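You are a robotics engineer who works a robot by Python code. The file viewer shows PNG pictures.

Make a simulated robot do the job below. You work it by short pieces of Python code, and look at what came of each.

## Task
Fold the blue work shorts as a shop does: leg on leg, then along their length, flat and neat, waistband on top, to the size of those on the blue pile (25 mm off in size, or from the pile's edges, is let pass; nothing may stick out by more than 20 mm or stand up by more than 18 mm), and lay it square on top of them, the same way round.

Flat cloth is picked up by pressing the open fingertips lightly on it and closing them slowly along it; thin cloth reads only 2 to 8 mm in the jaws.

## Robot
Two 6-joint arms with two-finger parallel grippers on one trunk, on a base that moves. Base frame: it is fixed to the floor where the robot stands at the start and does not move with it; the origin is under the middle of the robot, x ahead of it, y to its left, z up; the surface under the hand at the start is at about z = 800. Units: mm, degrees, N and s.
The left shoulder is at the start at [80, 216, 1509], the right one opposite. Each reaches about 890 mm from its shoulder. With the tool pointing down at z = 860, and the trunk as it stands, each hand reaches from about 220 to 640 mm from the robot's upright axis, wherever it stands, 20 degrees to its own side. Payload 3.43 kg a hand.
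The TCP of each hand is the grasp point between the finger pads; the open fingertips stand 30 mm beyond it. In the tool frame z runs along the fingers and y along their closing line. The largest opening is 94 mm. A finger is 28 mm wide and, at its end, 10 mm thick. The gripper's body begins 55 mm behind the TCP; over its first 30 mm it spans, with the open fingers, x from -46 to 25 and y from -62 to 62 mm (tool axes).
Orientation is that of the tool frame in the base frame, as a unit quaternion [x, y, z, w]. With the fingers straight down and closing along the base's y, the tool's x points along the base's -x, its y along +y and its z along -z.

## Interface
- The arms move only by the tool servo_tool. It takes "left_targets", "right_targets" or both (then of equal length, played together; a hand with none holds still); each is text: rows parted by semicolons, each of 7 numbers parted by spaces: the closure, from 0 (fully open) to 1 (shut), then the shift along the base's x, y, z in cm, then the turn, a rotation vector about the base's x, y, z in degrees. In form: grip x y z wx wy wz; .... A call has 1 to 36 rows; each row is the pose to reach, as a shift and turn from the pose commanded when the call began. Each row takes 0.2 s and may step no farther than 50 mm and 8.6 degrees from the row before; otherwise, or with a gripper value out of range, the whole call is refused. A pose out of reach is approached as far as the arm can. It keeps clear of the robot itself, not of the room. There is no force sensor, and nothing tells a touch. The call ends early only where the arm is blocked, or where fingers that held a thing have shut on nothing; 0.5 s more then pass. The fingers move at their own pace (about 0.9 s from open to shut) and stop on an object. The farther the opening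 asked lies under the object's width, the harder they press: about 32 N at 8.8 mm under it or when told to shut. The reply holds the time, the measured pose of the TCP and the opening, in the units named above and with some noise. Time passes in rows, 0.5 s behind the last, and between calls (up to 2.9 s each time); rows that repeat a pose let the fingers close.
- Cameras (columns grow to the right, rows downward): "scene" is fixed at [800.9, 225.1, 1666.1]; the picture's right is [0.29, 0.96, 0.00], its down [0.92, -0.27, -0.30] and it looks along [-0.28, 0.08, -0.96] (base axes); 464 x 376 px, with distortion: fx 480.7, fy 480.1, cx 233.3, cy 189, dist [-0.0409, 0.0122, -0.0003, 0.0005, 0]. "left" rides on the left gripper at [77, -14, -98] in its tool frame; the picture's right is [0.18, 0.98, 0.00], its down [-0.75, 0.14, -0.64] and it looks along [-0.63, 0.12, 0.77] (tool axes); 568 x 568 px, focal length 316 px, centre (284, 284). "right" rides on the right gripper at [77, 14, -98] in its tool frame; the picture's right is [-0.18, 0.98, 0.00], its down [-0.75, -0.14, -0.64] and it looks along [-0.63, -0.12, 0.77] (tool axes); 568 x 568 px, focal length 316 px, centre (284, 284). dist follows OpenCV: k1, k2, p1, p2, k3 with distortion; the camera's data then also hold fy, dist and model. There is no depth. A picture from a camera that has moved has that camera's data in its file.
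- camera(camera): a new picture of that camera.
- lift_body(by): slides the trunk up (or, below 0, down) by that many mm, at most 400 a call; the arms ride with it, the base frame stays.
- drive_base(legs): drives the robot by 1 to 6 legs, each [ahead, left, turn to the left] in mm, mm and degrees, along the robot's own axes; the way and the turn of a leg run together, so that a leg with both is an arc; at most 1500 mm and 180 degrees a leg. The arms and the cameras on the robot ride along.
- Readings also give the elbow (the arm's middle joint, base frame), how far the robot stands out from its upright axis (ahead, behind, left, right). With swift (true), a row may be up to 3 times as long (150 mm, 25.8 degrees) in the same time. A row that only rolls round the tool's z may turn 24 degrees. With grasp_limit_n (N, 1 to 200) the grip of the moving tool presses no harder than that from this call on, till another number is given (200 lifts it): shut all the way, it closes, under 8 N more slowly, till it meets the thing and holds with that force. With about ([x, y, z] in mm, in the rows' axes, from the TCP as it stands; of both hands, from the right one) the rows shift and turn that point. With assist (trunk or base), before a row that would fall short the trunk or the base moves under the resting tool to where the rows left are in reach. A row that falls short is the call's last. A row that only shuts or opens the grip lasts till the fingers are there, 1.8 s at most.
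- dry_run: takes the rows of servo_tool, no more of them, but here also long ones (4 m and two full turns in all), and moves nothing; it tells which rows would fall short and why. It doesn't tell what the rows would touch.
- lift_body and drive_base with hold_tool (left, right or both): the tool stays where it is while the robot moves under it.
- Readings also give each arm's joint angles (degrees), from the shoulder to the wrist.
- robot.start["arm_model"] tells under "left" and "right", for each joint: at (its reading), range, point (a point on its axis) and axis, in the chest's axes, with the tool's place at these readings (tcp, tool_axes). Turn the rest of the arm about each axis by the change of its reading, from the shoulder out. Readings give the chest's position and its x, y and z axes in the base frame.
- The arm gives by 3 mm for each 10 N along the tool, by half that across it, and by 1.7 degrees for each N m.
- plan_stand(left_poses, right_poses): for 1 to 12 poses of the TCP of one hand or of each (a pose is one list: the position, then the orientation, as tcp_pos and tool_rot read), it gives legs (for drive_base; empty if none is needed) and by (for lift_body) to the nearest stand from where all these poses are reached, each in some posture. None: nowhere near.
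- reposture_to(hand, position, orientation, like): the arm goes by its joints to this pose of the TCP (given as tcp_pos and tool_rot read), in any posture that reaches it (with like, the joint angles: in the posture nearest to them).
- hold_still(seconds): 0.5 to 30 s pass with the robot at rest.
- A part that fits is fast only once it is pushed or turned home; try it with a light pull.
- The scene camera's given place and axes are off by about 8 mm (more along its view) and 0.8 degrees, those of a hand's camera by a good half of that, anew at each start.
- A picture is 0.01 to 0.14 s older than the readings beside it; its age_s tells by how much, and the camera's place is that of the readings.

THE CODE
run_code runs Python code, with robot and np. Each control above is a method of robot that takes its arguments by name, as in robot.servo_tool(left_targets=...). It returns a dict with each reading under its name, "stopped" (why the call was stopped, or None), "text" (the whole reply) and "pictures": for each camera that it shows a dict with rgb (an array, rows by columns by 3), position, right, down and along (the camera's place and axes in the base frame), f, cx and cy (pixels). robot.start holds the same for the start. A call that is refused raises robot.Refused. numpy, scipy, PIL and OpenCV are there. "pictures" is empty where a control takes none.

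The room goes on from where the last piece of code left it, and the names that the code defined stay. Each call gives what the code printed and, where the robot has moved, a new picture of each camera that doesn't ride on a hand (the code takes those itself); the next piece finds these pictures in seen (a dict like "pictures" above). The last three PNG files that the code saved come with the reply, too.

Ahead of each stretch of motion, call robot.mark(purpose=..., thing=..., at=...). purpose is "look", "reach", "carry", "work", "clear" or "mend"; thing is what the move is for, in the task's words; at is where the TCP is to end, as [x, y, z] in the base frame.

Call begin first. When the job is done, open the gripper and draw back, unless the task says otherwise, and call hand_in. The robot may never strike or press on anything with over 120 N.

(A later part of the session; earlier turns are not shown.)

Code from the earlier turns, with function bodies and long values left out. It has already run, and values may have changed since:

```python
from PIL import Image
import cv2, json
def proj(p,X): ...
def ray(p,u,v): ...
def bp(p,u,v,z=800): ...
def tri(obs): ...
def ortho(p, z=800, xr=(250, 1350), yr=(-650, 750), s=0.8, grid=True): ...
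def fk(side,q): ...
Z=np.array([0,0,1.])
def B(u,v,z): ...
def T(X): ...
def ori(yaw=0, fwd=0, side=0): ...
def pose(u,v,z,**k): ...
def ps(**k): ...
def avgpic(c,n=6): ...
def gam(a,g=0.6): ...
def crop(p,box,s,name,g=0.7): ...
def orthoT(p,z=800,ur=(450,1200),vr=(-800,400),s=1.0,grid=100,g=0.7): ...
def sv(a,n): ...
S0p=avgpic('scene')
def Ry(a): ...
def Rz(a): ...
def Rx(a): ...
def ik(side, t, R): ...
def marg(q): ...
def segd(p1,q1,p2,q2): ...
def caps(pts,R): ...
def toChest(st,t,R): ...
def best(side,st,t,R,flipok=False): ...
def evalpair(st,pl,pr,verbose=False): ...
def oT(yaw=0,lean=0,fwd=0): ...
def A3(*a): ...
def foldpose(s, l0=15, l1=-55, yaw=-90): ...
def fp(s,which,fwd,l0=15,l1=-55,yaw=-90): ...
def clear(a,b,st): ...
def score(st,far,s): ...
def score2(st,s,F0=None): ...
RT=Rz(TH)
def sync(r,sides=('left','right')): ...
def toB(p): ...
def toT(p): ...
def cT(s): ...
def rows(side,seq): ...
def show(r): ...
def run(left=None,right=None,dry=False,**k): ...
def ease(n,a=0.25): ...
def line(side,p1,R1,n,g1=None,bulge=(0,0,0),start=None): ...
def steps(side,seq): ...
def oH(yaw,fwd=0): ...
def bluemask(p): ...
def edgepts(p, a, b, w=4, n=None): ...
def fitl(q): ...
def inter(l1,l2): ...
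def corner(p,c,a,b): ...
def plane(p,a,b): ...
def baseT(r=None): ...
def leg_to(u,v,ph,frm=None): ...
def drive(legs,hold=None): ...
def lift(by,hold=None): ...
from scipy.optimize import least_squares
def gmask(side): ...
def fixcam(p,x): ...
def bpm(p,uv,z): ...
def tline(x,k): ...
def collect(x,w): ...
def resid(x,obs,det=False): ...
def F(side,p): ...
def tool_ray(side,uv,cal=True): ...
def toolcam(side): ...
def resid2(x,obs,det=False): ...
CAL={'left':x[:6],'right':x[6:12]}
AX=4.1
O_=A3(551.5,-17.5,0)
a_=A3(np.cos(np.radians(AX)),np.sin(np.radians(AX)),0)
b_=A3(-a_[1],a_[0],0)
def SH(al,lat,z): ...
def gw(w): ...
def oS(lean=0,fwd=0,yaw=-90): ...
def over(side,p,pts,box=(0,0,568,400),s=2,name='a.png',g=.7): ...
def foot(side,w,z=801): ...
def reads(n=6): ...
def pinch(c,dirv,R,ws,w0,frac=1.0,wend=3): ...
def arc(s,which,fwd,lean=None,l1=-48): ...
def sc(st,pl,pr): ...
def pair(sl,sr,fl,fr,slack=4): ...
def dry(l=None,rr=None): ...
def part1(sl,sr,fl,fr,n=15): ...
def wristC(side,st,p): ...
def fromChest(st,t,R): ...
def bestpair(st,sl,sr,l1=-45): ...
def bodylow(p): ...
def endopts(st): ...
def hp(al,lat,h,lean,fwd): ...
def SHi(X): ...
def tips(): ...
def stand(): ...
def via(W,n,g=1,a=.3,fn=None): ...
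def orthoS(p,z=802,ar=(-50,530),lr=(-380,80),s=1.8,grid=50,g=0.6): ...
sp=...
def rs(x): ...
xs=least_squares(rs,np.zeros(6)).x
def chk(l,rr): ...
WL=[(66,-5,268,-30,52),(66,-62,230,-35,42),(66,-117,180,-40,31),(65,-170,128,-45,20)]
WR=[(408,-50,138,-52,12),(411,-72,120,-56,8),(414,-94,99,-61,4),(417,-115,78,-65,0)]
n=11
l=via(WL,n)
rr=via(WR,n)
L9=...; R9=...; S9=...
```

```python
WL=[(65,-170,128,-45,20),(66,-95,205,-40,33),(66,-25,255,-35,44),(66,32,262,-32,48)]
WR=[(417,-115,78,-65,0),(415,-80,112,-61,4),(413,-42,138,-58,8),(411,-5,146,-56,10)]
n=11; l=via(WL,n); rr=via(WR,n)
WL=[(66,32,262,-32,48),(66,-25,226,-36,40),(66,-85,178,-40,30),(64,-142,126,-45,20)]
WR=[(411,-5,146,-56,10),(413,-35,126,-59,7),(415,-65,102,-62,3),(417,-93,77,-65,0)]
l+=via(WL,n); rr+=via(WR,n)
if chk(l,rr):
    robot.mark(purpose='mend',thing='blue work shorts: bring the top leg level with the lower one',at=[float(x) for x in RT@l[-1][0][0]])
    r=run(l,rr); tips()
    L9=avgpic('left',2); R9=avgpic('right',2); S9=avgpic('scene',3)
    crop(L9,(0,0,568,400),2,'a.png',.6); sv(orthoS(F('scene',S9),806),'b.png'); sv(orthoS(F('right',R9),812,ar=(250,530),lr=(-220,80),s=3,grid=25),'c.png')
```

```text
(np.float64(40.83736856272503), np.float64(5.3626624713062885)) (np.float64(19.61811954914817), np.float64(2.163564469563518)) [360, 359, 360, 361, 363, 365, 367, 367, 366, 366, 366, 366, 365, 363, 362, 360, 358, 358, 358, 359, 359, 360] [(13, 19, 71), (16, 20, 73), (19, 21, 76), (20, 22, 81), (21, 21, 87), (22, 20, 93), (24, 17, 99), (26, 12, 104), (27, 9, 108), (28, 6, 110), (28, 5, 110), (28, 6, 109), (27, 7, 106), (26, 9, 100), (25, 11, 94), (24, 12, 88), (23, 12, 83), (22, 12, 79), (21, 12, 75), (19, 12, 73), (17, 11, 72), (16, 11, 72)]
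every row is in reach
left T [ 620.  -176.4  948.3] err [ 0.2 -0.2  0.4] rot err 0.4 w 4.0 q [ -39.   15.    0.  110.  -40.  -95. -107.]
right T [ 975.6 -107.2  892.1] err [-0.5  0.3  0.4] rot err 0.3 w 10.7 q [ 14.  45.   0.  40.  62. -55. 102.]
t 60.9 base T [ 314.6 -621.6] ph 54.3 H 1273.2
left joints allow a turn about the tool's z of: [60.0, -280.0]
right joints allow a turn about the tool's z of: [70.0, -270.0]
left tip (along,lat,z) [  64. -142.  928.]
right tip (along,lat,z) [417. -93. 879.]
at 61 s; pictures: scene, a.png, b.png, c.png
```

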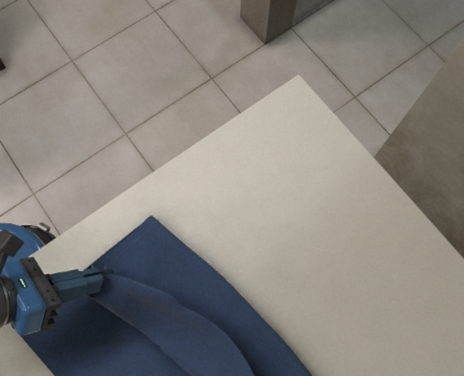

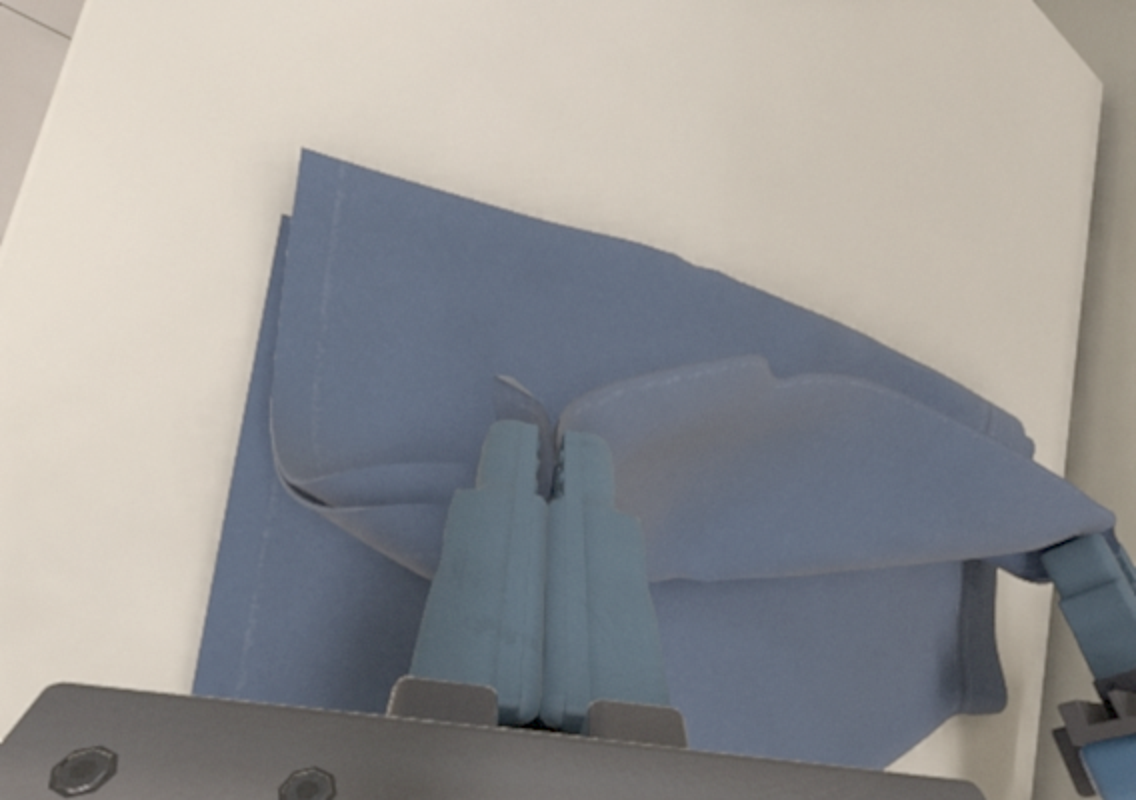

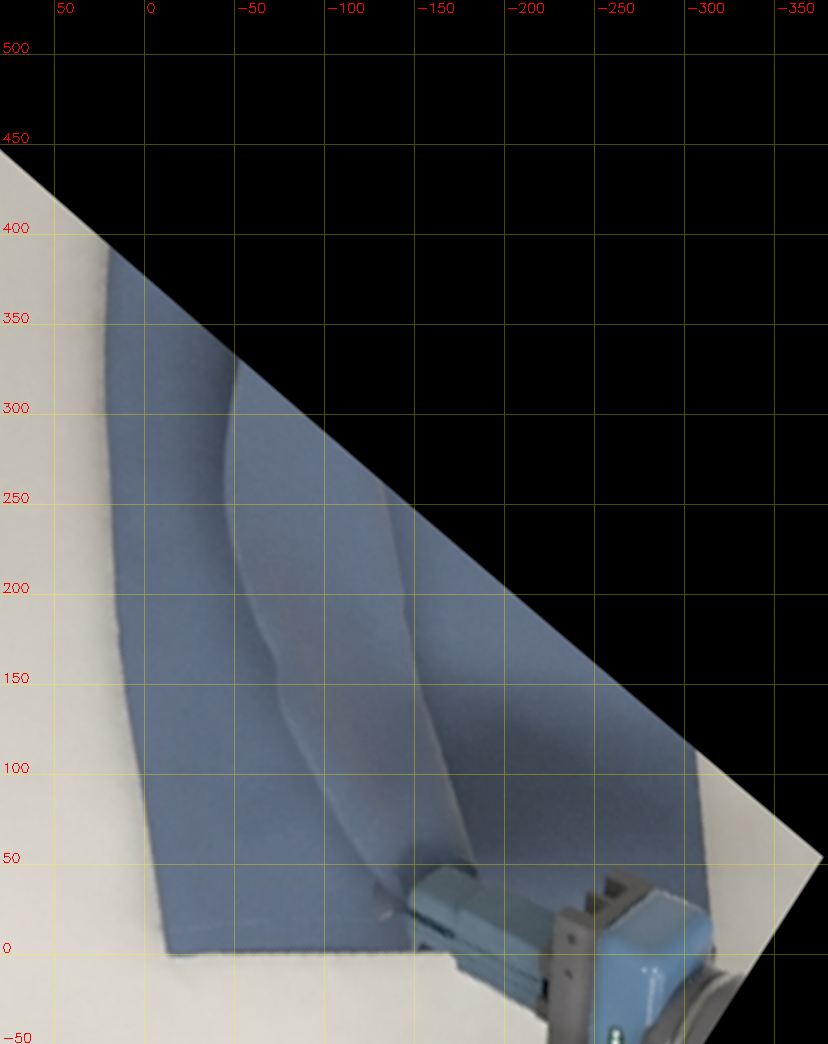

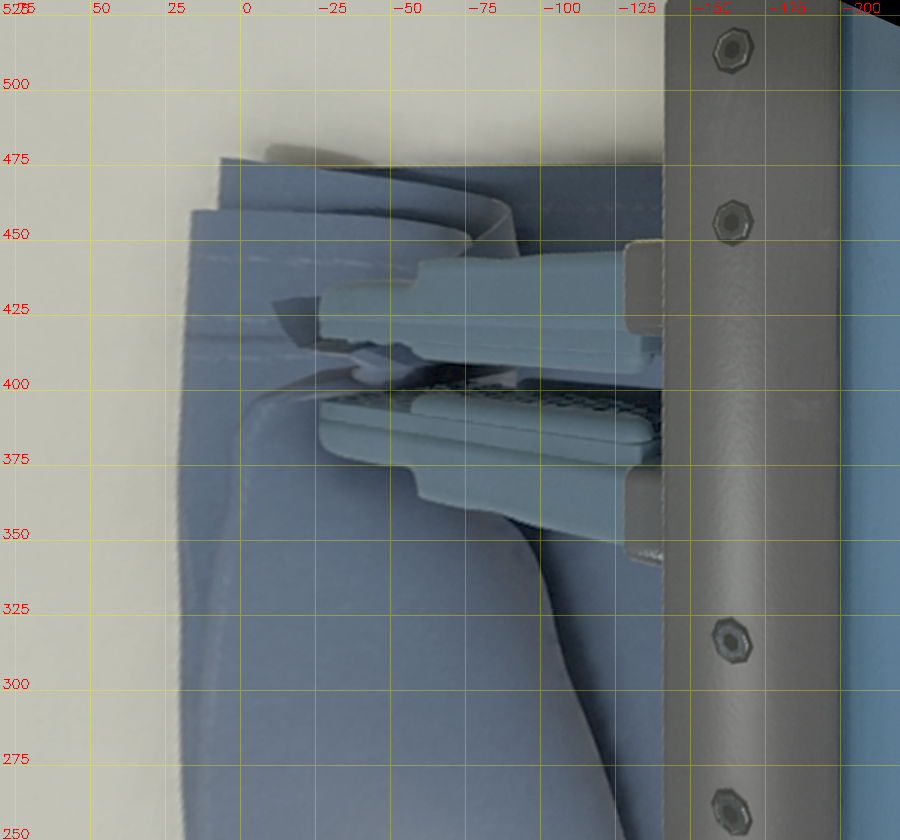

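```python
WL=[(64,-142,126,-45,20),(63,-226,55,-47,15)]
WR=[(417,-93,77,-65,0),(419,-133,50,-66,0)]
n=8; l=via(WL,n); rr=via(WR,n)
print(bodylow(l[-1][0]),bodylow(rr[-1][0]))
if chk(l,rr):
    robot.mark(purpose='work',thing='blue work shorts: lay the left leg on the right leg',at=[float(x) for x in RT@l[-1][0][0]])
    r=run(l,rr); tips()
    L9=avgpic('left',2); R9=avgpic('right',2); S9=avgpic('scene',3)
    crop(L9,(0,0,568,400),2,'a.png',.6); sv(orthoS(F('scene',S9),806),'b.png'); sv(orthoS(F('right',R9),812,ar=(250,530),lr=(-220,80),s=3,grid=25),'c.png')
```

```text
864.4518669955731 844.5495236098834
(np.float64(19.76211285129504), np.float64(0.9616352306091404)) (np.float64(8.7050858759006), np.float64(0.1785714285714357)) [360, 360, 361, 363, 364, 366, 367, 368] [(16, 11, 71), (14, 12, 70), (12, 13, 68), (10, 13, 67), (8, 14, 66), (6, 14, 65), (4, 15, 64), (4, 15, 62)]
every row is in reach
left T [ 626.7 -261.3  877. ] err [-0.1 -0.7  0.2] rot err 0.3 w 4.0 q [-52.  11.   0. 101. -48. -96. -94.]
right T [ 980.3 -147.9  864.3] err [-0.6 -0.4  0.1] rot err 0.3 w 10.7 q [ 17.  40.   0.  43.  65. -57.  98.]
t 63.2 base T [ 314.6 -621.6] ph 54.3 H 1273.3
left joints allow a turn about the tool's z of: [70.0, -260.0]
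right joints allow a turn about the tool's z of: [70.0, -270.0]
left tip (along,lat,z) [  63. -226.  857.]
right tip (along,lat,z) [ 419. -133.  852.]
at 63 s; pictures: scene, a.png, b.png, c.png
```

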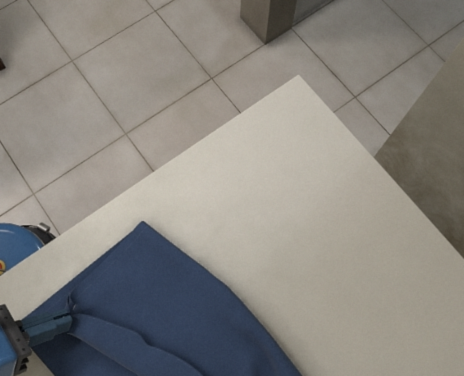

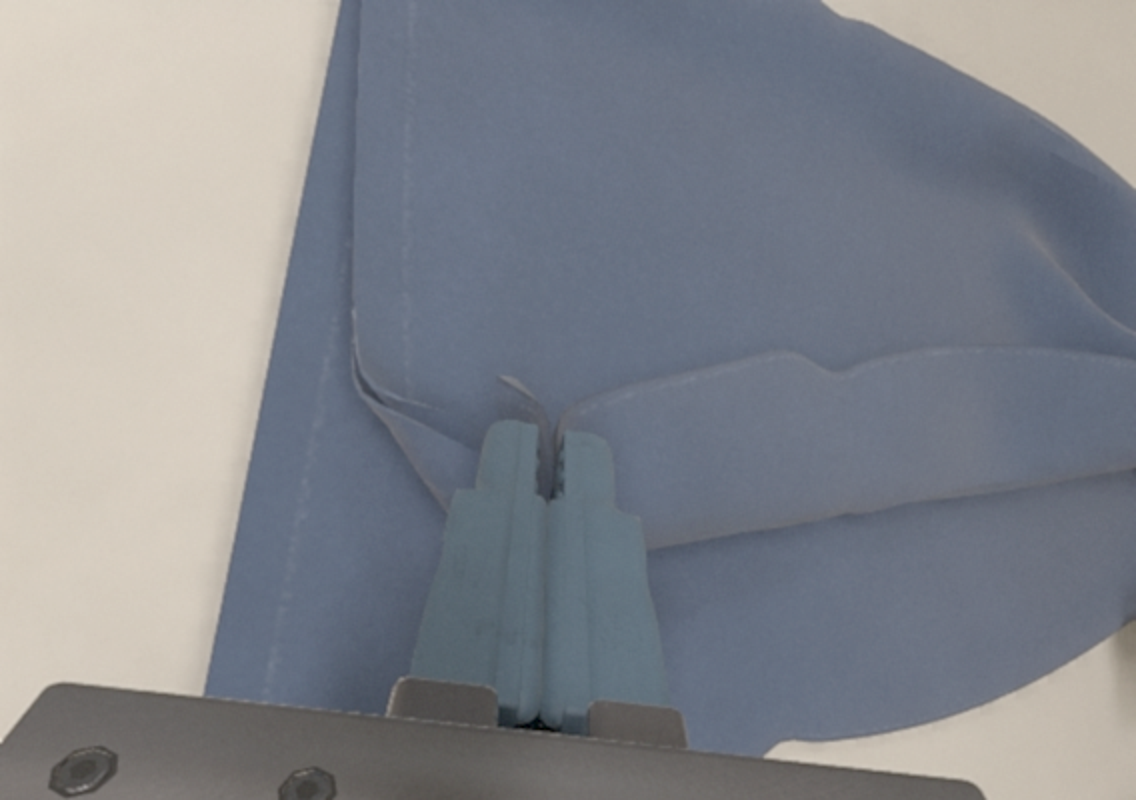

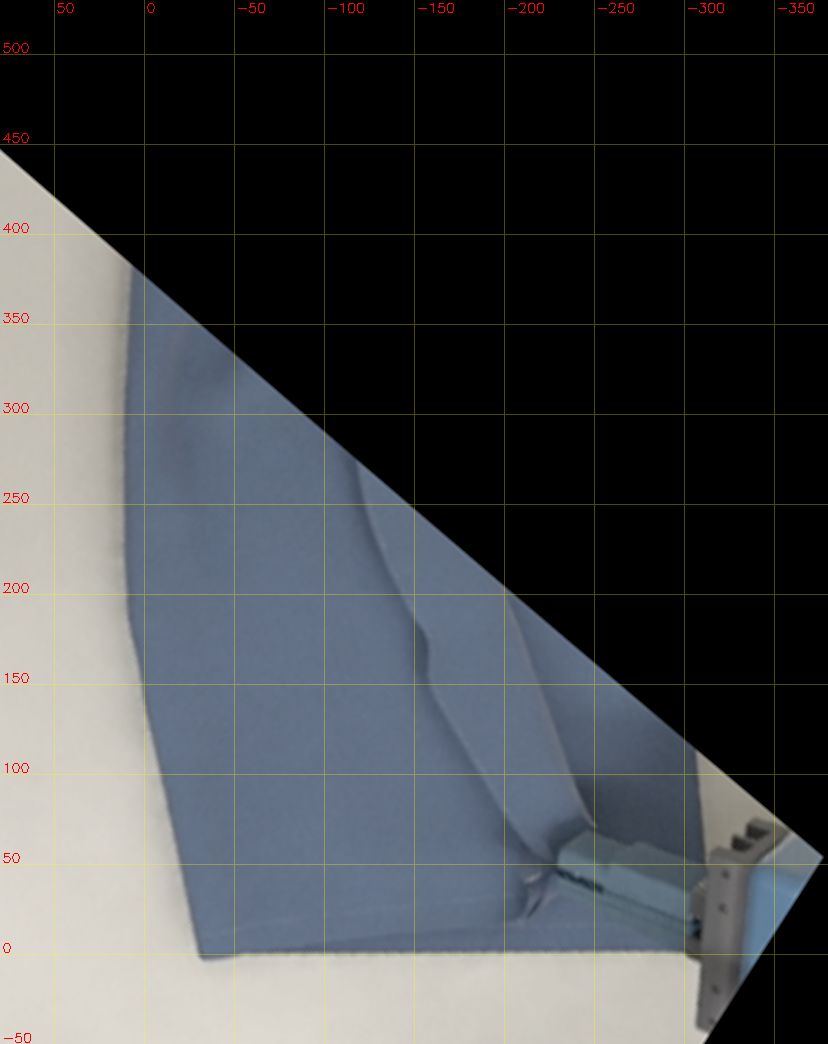

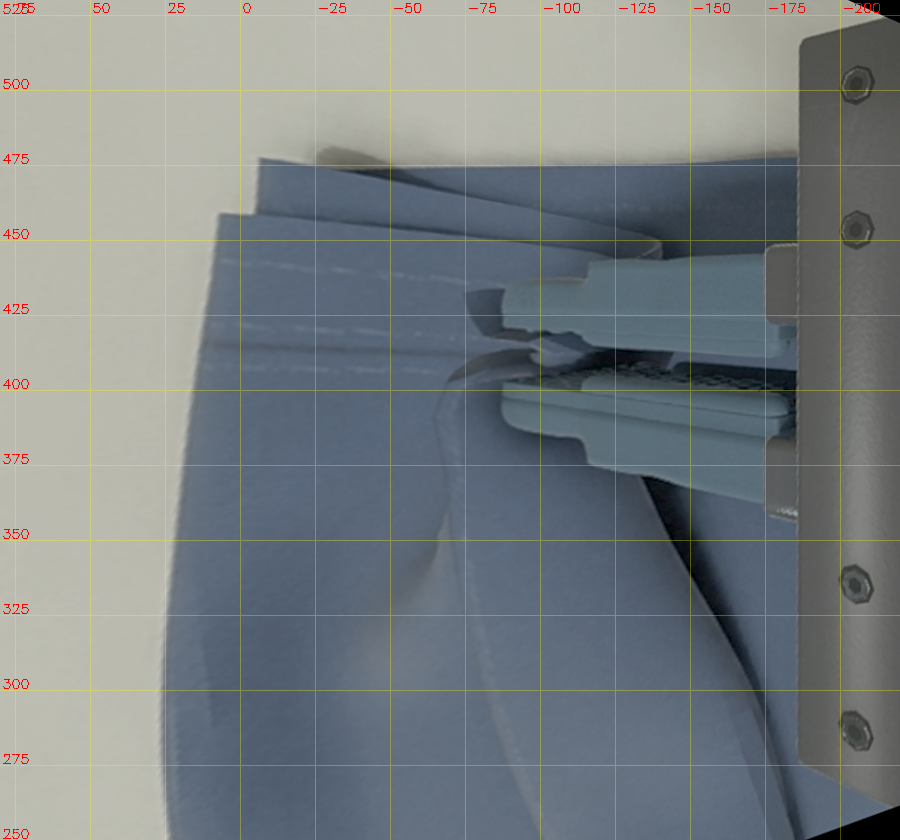

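```python
WL=[(63,-226,55,-47,15),(57,-238,54,-48,14)]
WR=[(419,-133,50,-66,0),(423,-150,50,-66,0)]
n=4; l=via(WL,n); rr=via(WR,n)
if chk(l,rr):
    r=run(l,rr); tips()
    L9=avgpic('left',2); R9=avgpic('right',2); S9=avgpic('scene',3)
    crop(L9,(0,0,568,400),2,'a.png',.6); sv(orthoS(F('scene',S9),812),'b.png'); crop(R9,(0,0,568,400),2,'c.png',.6)
```

```text
(np.float64(4.779194783668854), np.float64(0.4966579456664742)) (np.float64(6.13327799165362), np.float64(5.747796752912012e-16)) [369, 372, 375, 376] [(3, 15, 61), (3, 16, 60), (2, 17, 58), (2, 18, 58)]
every row is in reach
left T [ 621.9 -274.   875.5] err [-0.2 -0.6  0. ] rot err 0.2 w 4.0 q [-54.  11.   0. 101. -49. -98. -94.]
right T [ 985.4 -164.6  864.6] err [-0.7 -0.4  0.4] rot err 0.3 w 10.7 q [ 19.  39.   0.  46.  65. -59.  99.]
t 64.5 base T [ 314.6 -621.6] ph 54.3 H 1273.3
left joints allow a turn about the tool's z of: [70.0, -260.0]
right joints allow a turn about the tool's z of: [70.0, -270.0]
left tip (along,lat,z) [  57. -238.  856.]
right tip (along,lat,z) [ 423. -150.  852.]
at 65 s; pictures: scene, a.png, b.png, c.png
```

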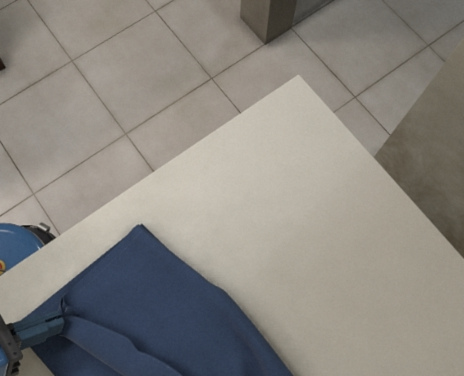

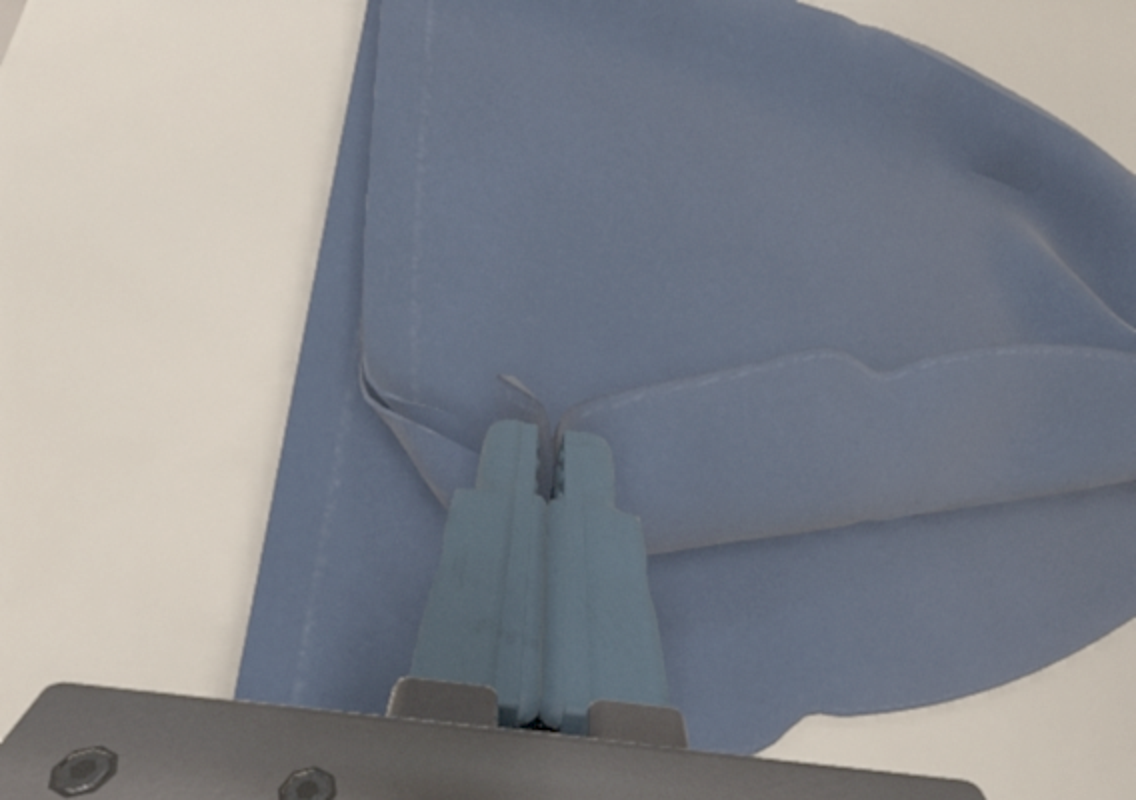

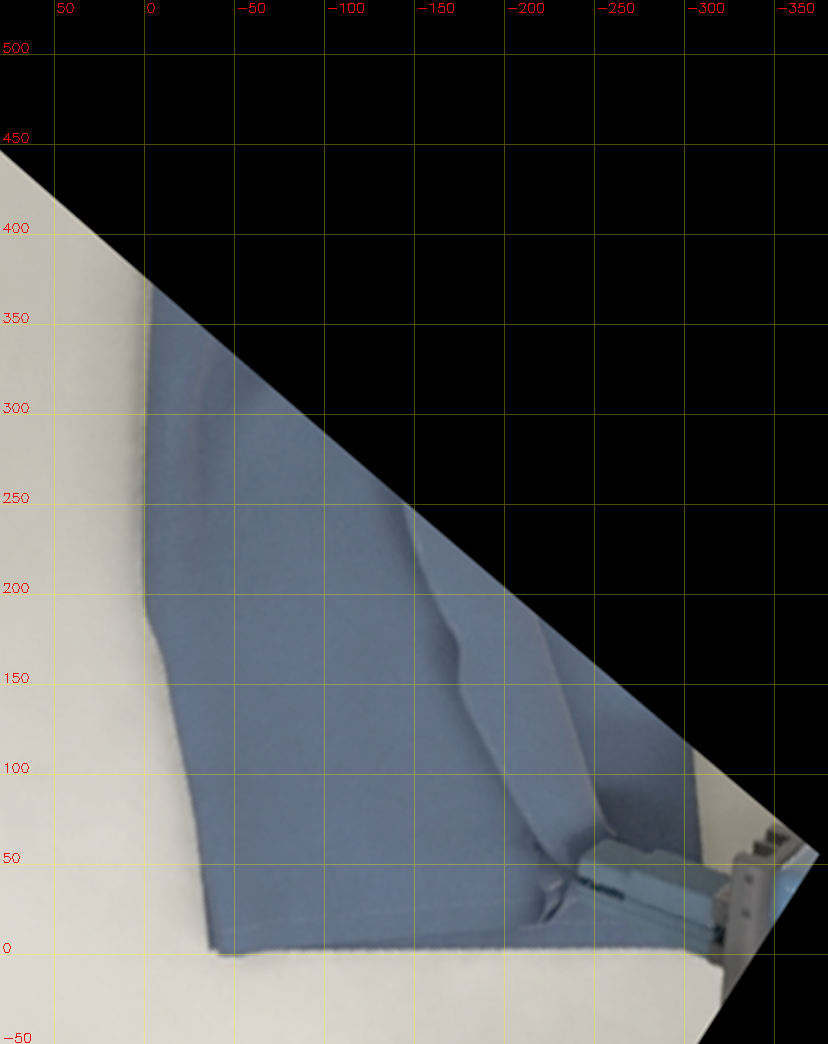

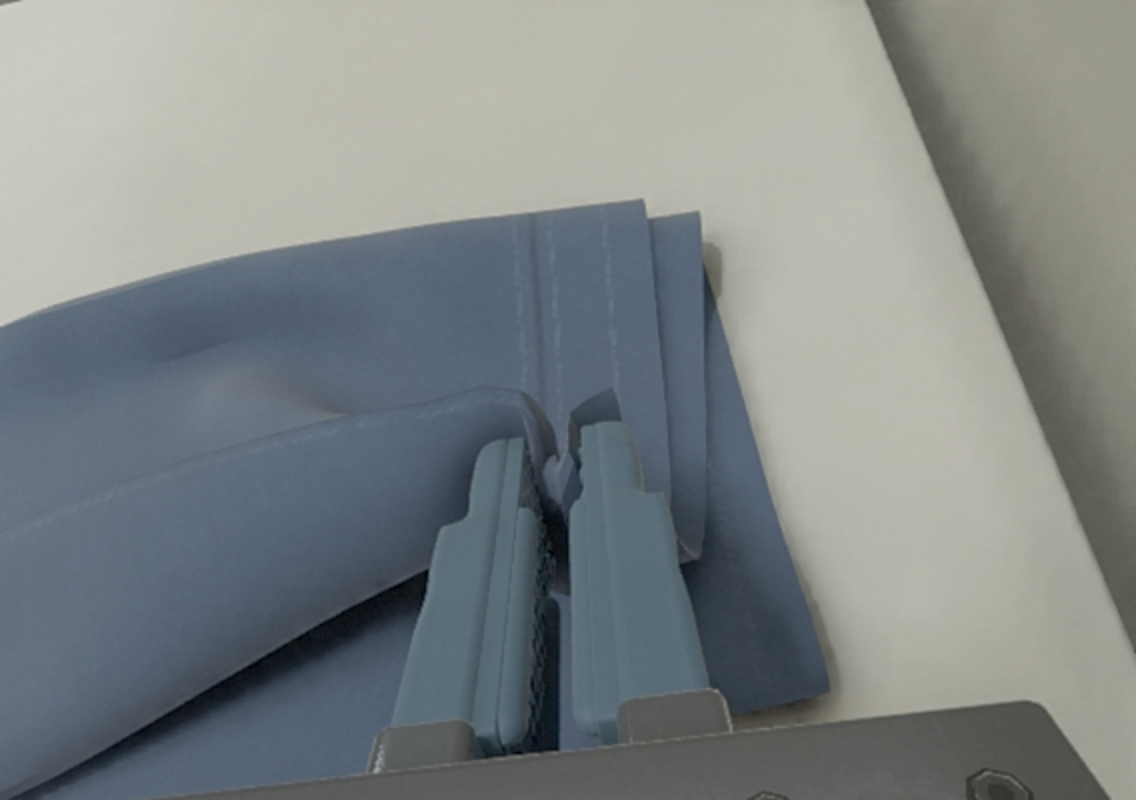

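```python
n=4; l=via([(57,-238,54,-48,14),(57,-258,31,-48,14)],n); rr=via([(423,-150,50,-66,0),(423,-166,31,-64,0)],n)
for k,w in enumerate((16,30,44,54,54)):
    f=(0,.25,.55,.85,1)[k]
    l.append((hp(57-20*f,-258-4*f,31+7*f,-48+3*f,14),gw(w))); rr.append((hp(423+20*f,-166-8*f,31+3*f,-64,0),gw(w)))
l+=via([(37,-262,38,-45,14),(38,-310,58,-27,14),(45,-345,110,-12,14)],8,g=gw(54)); rr+=via([(443,-174,34,-64,0),(442,-222,58,-56,3),(430,-262,115,-42,8)],8,g=gw(54))
print(min(bodylow(x[0]) for x in l),min(bodylow(x[0]) for x in rr))
if chk(l,rr):
    robot.mark(purpose='clear',thing='blue work shorts: let the folded leg go',at=[float(x) for x in RT@l[-1][0][0]])
    r=run(l,rr); tips()
    L10=avgpic('left',3); R10=avgpic('right',3); S10=avgpic('scene',3)
    crop(L10,(0,0,568,400),2,'a.png',.6); sv(orthoS(F('scene',S10),808),'b.png'); crop(R10,(0,0,568,400),2,'c.png',.6)
```

```text
840.0182493092277 828.91702134731
(np.float64(21.817506018146915), np.float64(6.293733043812765)) (np.float64(25.94289090066611), np.float64(5.299597273905112)) [377, 377, 377, 377, 377, 387, 398, 410, 415, 416, 416, 416, 413, 408, 401, 396, 394] [(1, 18, 57), (0, 18, 54), (0, 18, 52), (0, 18, 51), (0, 18, 51), (0, 16, 58), (0, 14, 60), (0, 12, 59), (0, 11, 58), (0, 13, 59), (0, 19, 59), (0, 28, 60), (1, 40, 61), (2, 39, 65), (-2, 33, 69), (-4, 29, 73), (-5, 27, 74)]
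left hand would fall short: row 15, 16, 17 (row 15: joint 5 at its end (1 is at the shoulder); short by 9.0 mm and 2.0 degrees; the last pose is in reach with the trunk moved by 50.0 mm; with assist the robot looks for a place from which the rows are in reach)
at 65 s; pictures: scene
```

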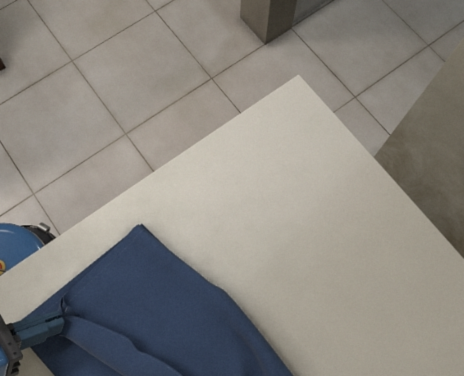

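```python
l=l[:9]+via([(37,-262,38,-45,14),(40,-308,58,-27,18),(50,-340,105,-12,24)],8,g=gw(54))
if chk(l,rr):
    robot.mark(purpose='clear',thing='blue work shorts: let the folded leg go',at=[float(x) for x in RT@l[-1][0][0]])
    r=run(l,rr); tips()
    L10=avgpic('left',3); R10=avgpic('right',3); S10=avgpic('scene',3)
    crop(L10,(0,0,568,400),2,'a.png',.6); sv(orthoS(F('scene',S10),808),'b.png'); crop(R10,(0,0,568,400),2,'c.png',.6)
```

```text
(np.float64(19.327664092552197), np.float64(6.432173253017154)) (np.float64(25.94289090066611), np.float64(5.299597273905112)) [377, 377, 377, 377, 377, 387, 398, 410, 415, 415, 415, 414, 411, 405, 396, 390, 388] [(1, 18, 57), (0, 18, 54), (0, 18, 52), (0, 18, 51), (0, 18, 51), (0, 16, 58), (0, 14, 60), (0, 12, 59), (0, 11, 58), (0, 13, 58), (0, 19, 58), (0, 28, 58), (1, 40, 58), (2, 39, 59), (4, 33, 60), (5, 29, 61), (5, 27, 62)]
every row is in reach
left T [ 613.7 -360.6  933.9] err [-0.6 -0.4  0.1] rot err 0.3 w 54.4 q [ -51.   10.    0.  125.  -13. -110.  -94.]
right T [ 997.  -268.2  939.3] err [-0.4  0.1  0.2] rot err 0.1 w 54.4 q [ 23.  32.   0.  83.  33. -88. 121.]
t 68.7 base T [ 314.6 -621.6] ph 54.3 H 1273.2
left joints allow a turn about the tool's z of: [70.0, -260.0]
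right joints allow a turn about the tool's z of: [50.0, -290.0]
left tip (along,lat,z) [  50. -340.  907.]
right tip (along,lat,z) [ 430. -262.  917.]
at 69 s; pictures: scene, a.png, b.png, c.png
```

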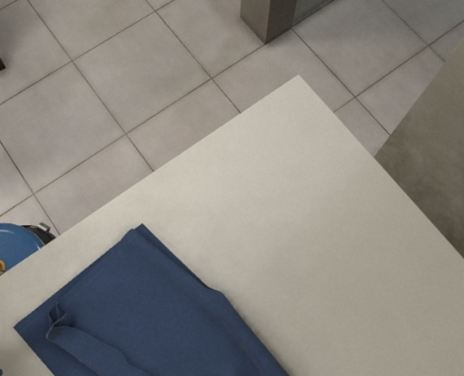

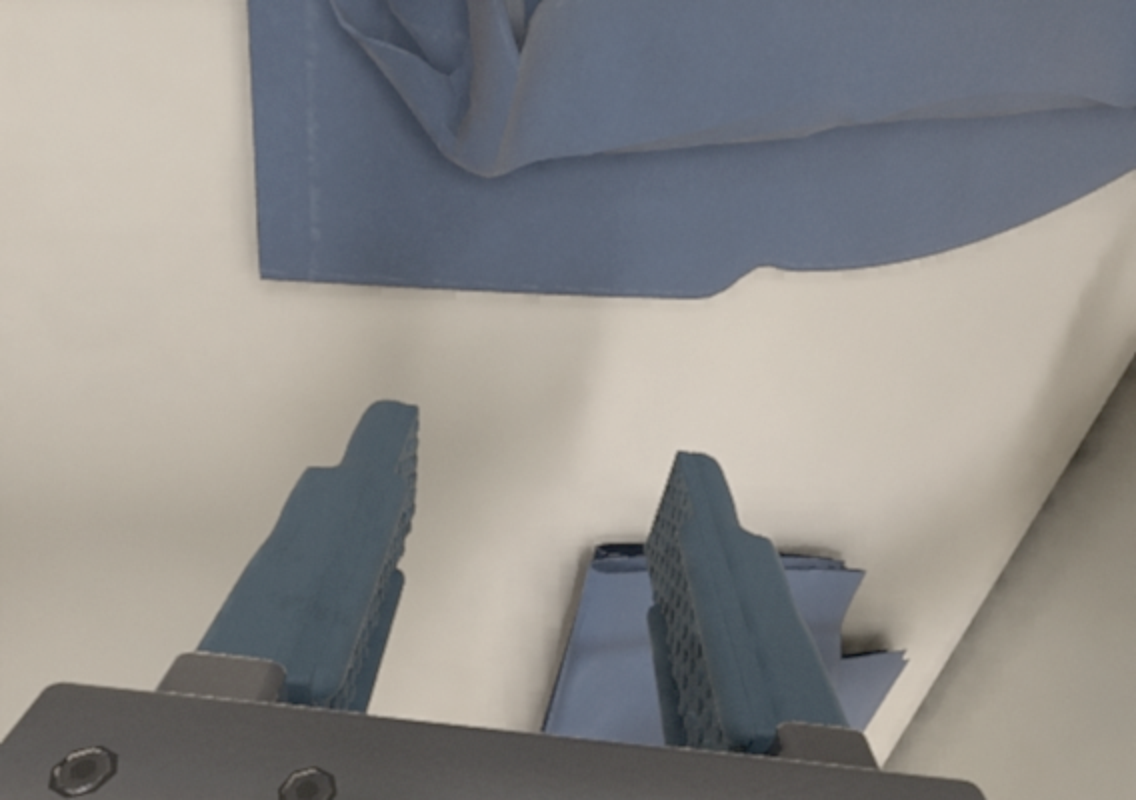

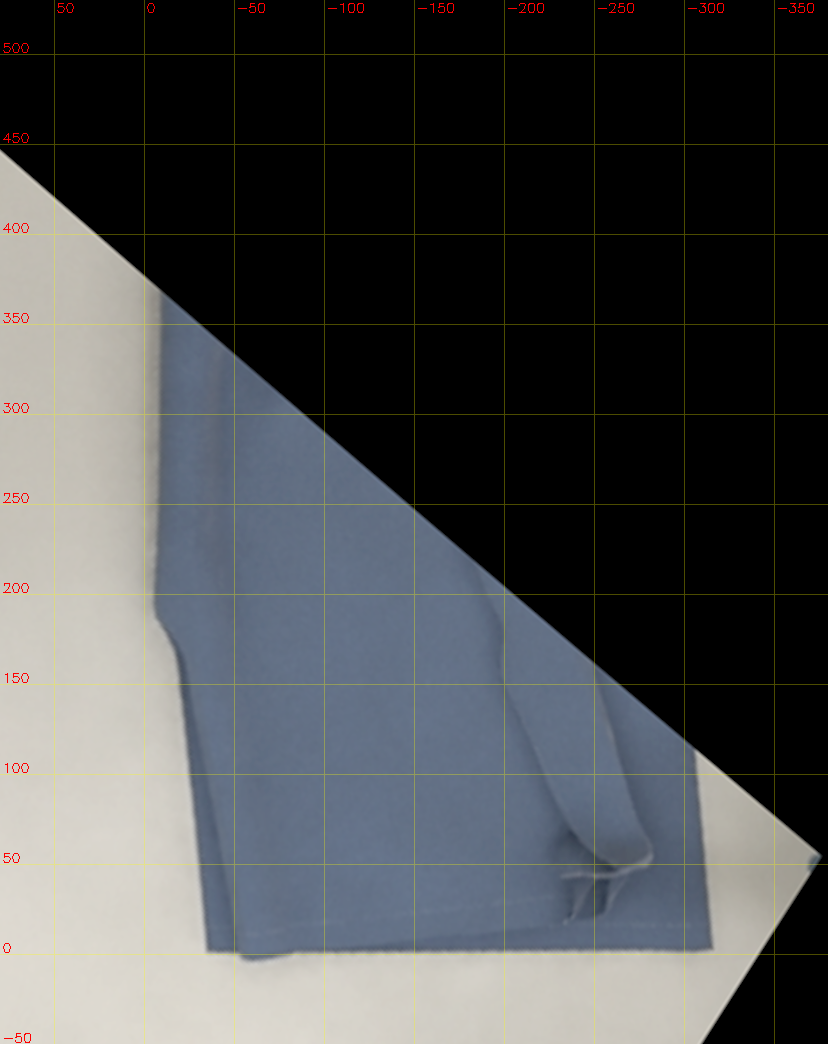

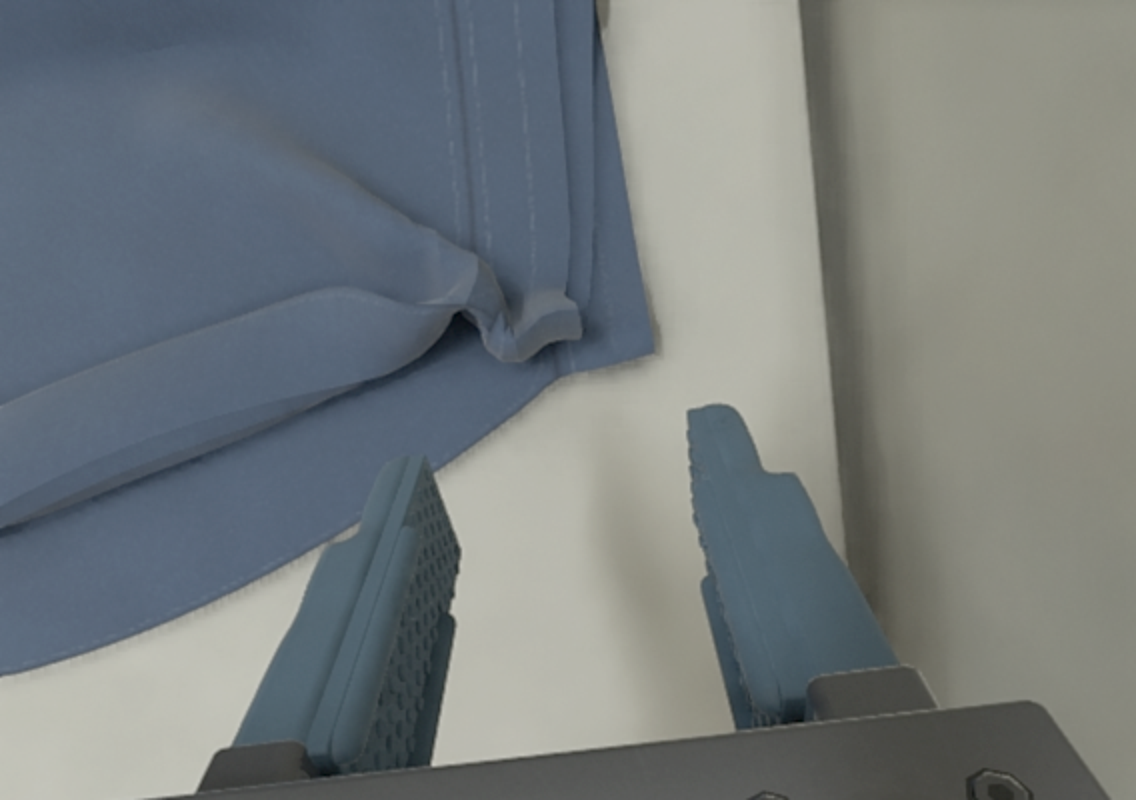

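```python
L10=avgpic('left',6); R10=avgpic('right',6); S10=avgpic('scene',8)
def enh(a,lo=None,hi=None):
    g=a.astype(float); m=g.mean(-1); blue=(g[...,2]-g[...,0])>8
    lo=np.percentile(m[blue],.5)*.85; hi=np.percentile(m[blue],99.5)*1.15
    return (255*np.clip((g-lo*.6)/(hi-lo*.6),0,1)**.9).astype(np.uint8)
def zoom(p,box,s,name):
    a=np.array(Image.fromarray(p['rgb']).crop(box).resize(((box[2]-box[0])*s,(box[3]-box[1])*s),Image.BICUBIC)); sv(enh(a),name)
zoom(R10,(100,40,350,260),4,'a.png'); zoom(L10,(110,0,400,170),4,'b.png'); zoom(S10,(0,270,160,376),7,'c.png')
```

```text
at 69 s; pictures: a.png, b.png, c.png
```

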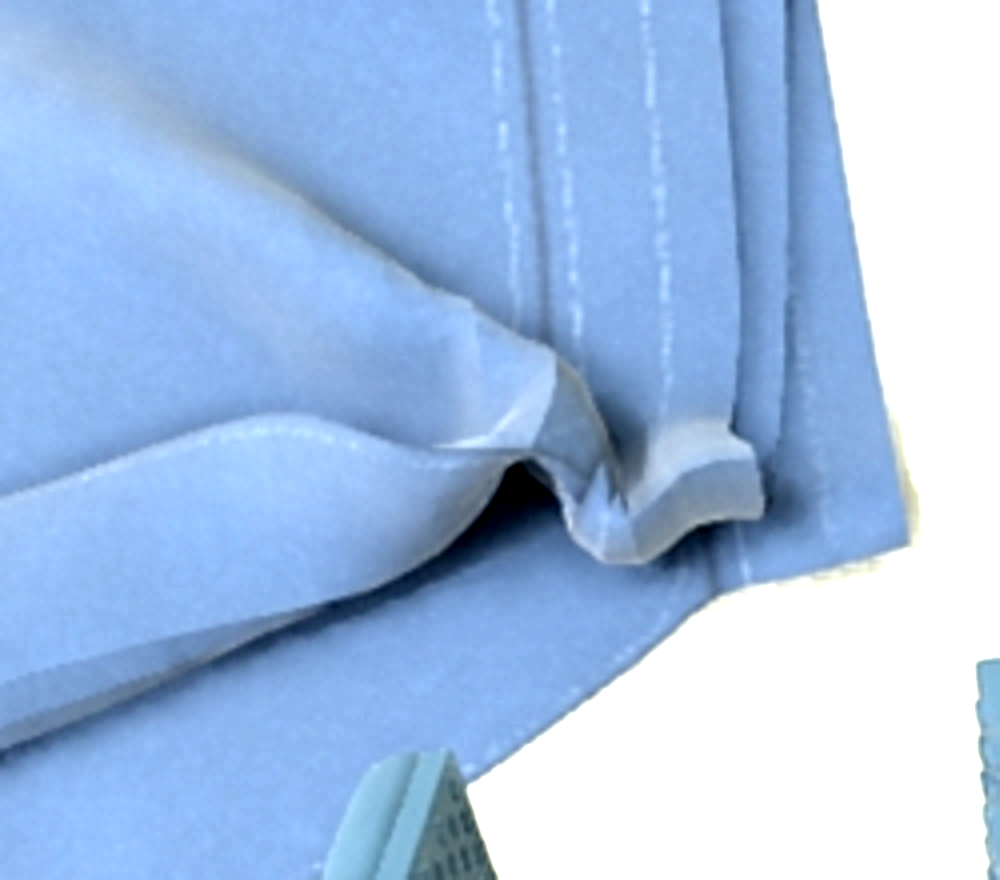

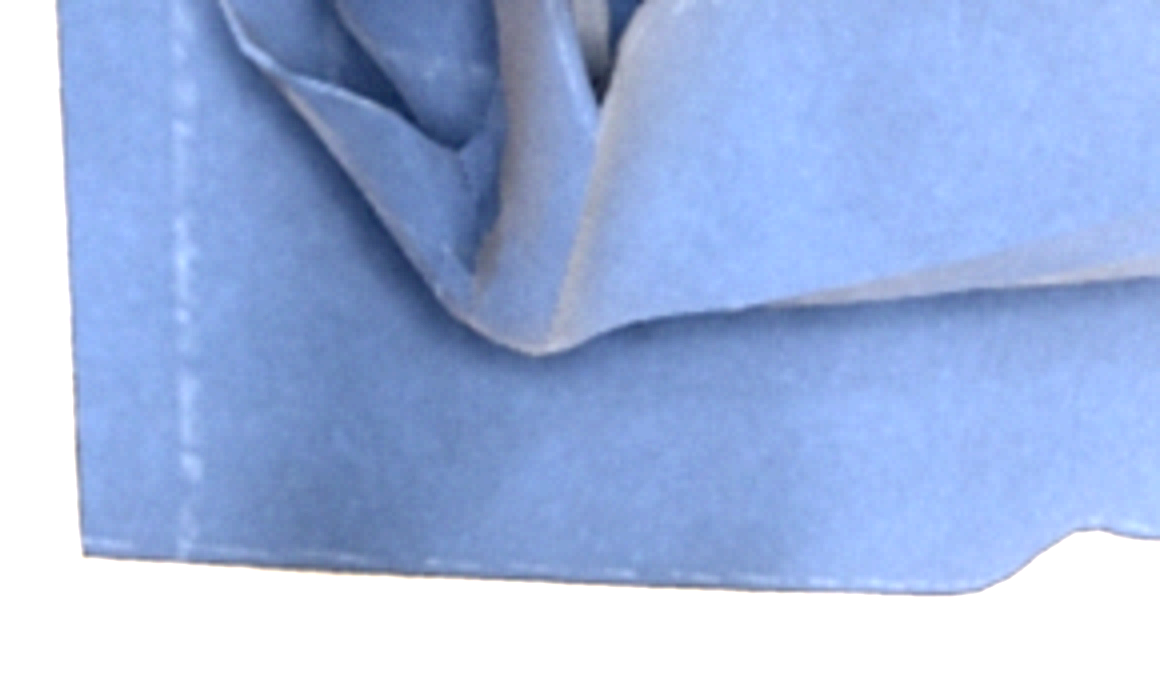

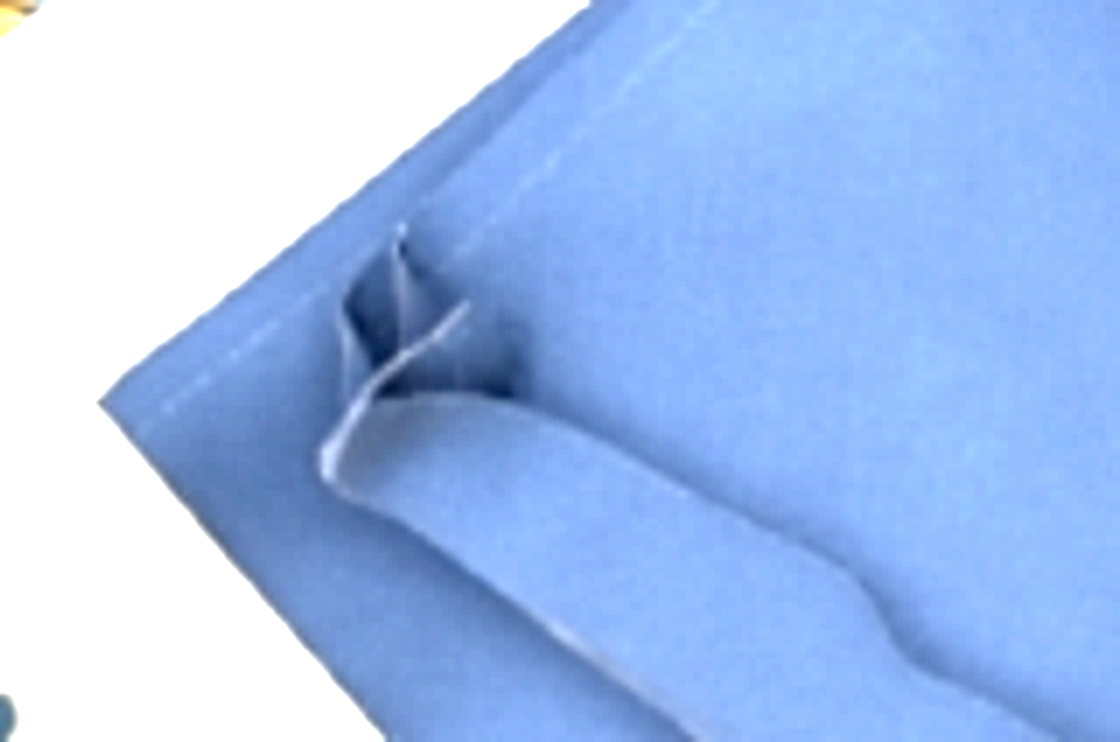

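```python
def t3(*o):
    X,e=tri([(F(s,p),u-.5,v-.5) for s,p,u,v in o]); return SHi(T(X)),e
print('hem tuft apex',t3(('scene',S10,328/7,270+462/7),('left',L10,110+540/4,352/4)))
print('hem low corner',t3(('scene',S10,100/7,270+402/7),('left',L10,110+84/4,555/4)))
print('ply tip',t3(('scene',S10,345/7,270+303/7),('left',L10,110+243/4,50/4)))
print(SHi(T(F('right',R10)['position'])),SHi(T(F('left',L10)['position'])))
sv(orthoS(F('right',R10),822,ar=(200,520),lr=(-320,-20),s=3,grid=25),'a.png'); sv(orthoS(F('left',L10),815,ar=(-30,400),lr=(-340,-150),s=2.5,grid=25),'b.png')
```

```text
hem tuft apex (array([  57.6, -277.4,  825. ]), [array([-0.8,  1.4]), array([-1.6, -4.9])])
hem low corner (array([  -0.1, -318.7,  794.6]), [array([-0. ,  0.1]), array([-0.1, -0.2])])
ply tip (array([  21.8, -254.1,  805.9]), [array([ 0.2, -1. ]), array([2.2, 3.7])])
[ 424.7 -289.3 1057.6] [ -13.9 -290.7 1027.5]
at 69 s; pictures: a.png, b.png
```

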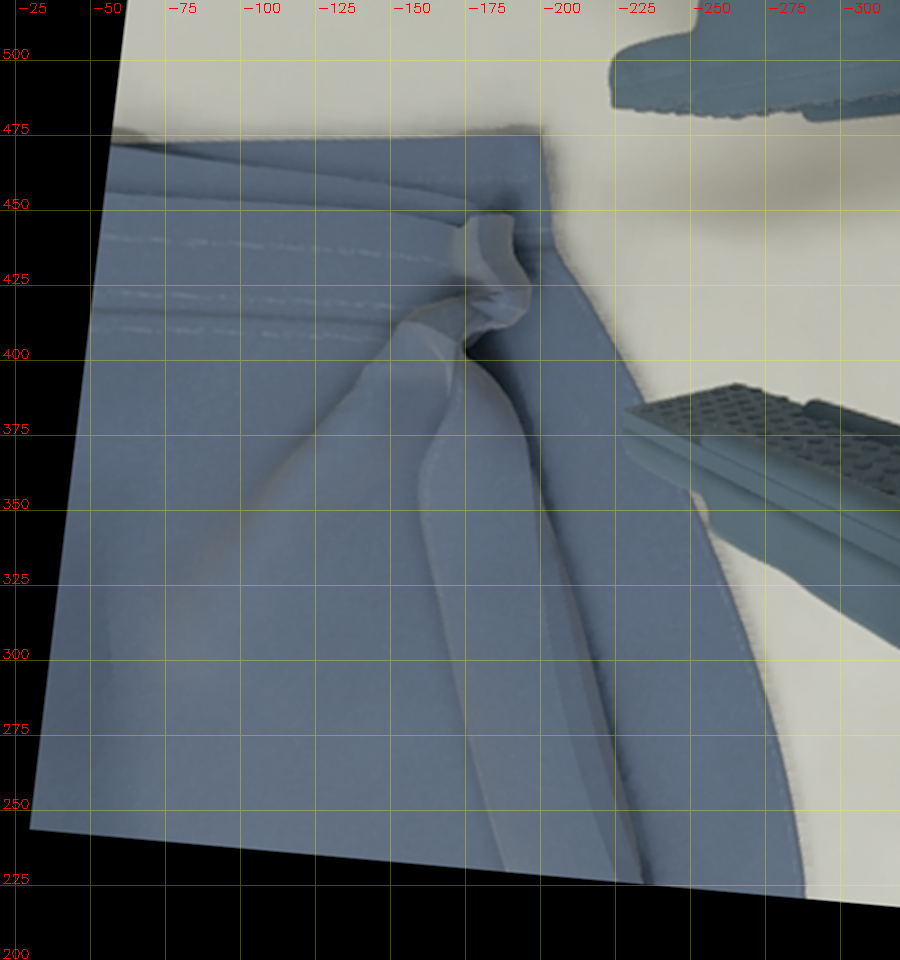

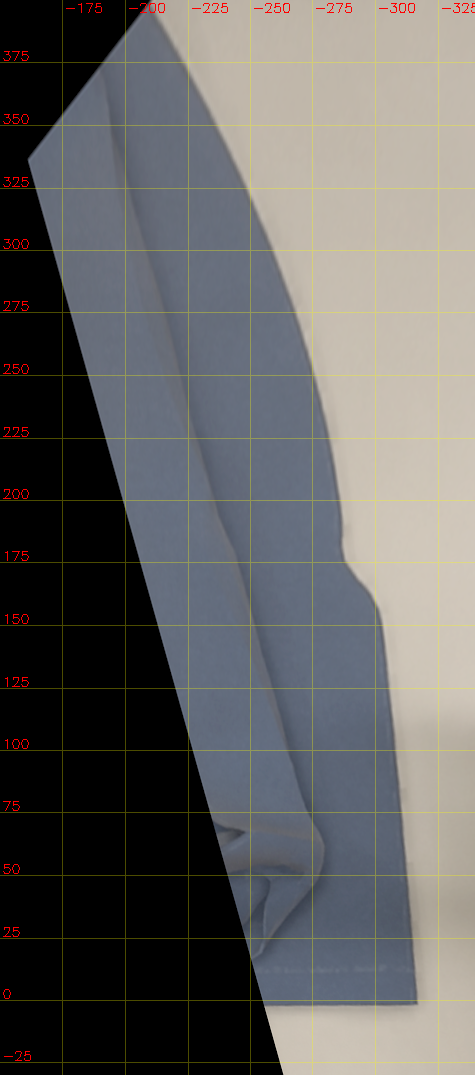

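```python
def hy(al,lat,z,lean=0,fwd=0,yaw=0):
    R=Rz(np.radians(AX+yaw))@oT(-90,lean,fwd); return (SH(al,lat,z)-30*R[:,2],R)
def chk1(l=None,rr=None):
    st=stand(); n=len(l or rr); A_=l or [(cT('left'),0)]*n; B_=rr or [(cT('right'),0)]*n
    if l: print('L',np.round(steps('left',l),1),'low',round(min(bodylow(x[0]) for x in l)))
    if rr: print('R',np.round(steps('right',rr),1),'low',round(min(bodylow(x[0]) for x in rr)))
    s=np.array([sc(st,a[0],b[0]) for a,b in zip(A_,B_)]); print('min margins',s.min(0),s.argmin(0))
    tx=dry(l,rr); print(tx); return 'short' not in tx
def gr(seq,g0,g1): return [(p,g0+(g1-g0)*(i+1)/len(seq)) for i,(p,_) in enumerate(seq)]
rr=gr(via([(430,-262,917,-42,8,0),(320,-200,900,-22,4,7),(222,-152,862,-3,0,13),(205,-150,816,0,0,14)],12,fn=hy),gw(54),0)
rr+=[(hy(205,-151,809,0,0,14),0),(hy(205,-152,808,0,0,14),0)]
if chk1(rr=rr):
    robot.mark(purpose='mend',thing='blue work shorts: sweep the folded-back edge flat',at=[float(x) for x in RT@hy(235,-300,808)[0]])
    r=run(None,rr)
    R11=avgpic('right',4); L11=avgpic('left',3)
    zoom(R11,(0,0,568,400),2,'a.png'); zoom(L11,(0,0,568,400),2,'b.png')
```

```text
R [47.9  8.1] low 893
min margins [  5   7 -32] [0 6 8]
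right hand would fall short: row 7, 8, 9, 10, 11, 12, 13, 14 (row 7: the arm would meet the other arm; short by 18.0 mm and 3.0 degrees; no clear posture reaches the last pose from here; it does with the base 71.0 mm ahead and 71.0 to the left; it does with the tool turned by [4.0, 30.0, 0.0] degrees about the base axes; with assist the robot looks for a place from which the rows are in reach)
at 69 s; pictures: scene
```

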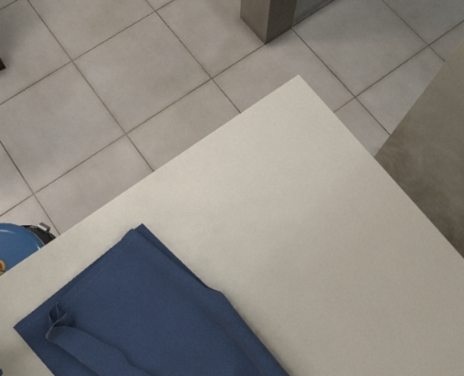

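```python
l=via([(50,-340,907,-12,24,0),(20,-230,915,-8,22,0),(0,-125,915,-4,20,0)],10,g=gw(54),fn=hy); l+=[l[-1]]*4
if chk1(l,rr):
    robot.mark(purpose='mend',thing='blue work shorts: sweep the folded-back edge flat',at=[float(x) for x in RT@hy(235,-300,808)[0]])
    r=run(l,rr)
    R11=avgpic('right',4); L11=avgpic('left',3)
    zoom(R11,(0,0,568,400),2,'a.png'); zoom(L11,(0,0,568,400),2,'b.png')
```

```text
L [33.2  1.3] low 950
R [47.9  8.1] low 893
min margins [ 0  7 61] [5 6 1]
every row is in reach
left T [ 551.2 -145.1  941.4] err [ 0.8 -0.1 -1.7] rot err 0.3 w 54.4 q [ -12.   17.    0.  117.   10. -115. -121.]
right T [ 766.  -154.9  838.3] err [-0.8 -0.4  0.3] rot err 0.3 w 94.0 q [ -12.   39.    0.   63.   -0. -102.  138.]
t 72.1 base T [ 314.6 -621.6] ph 54.3 H 1273.3
left joints allow a turn about the tool's z of: [0.0, 0.0]
right joints allow a turn about the tool's z of: [30.0, -310.0]
at 72 s; pictures: scene, a.png, b.png
```

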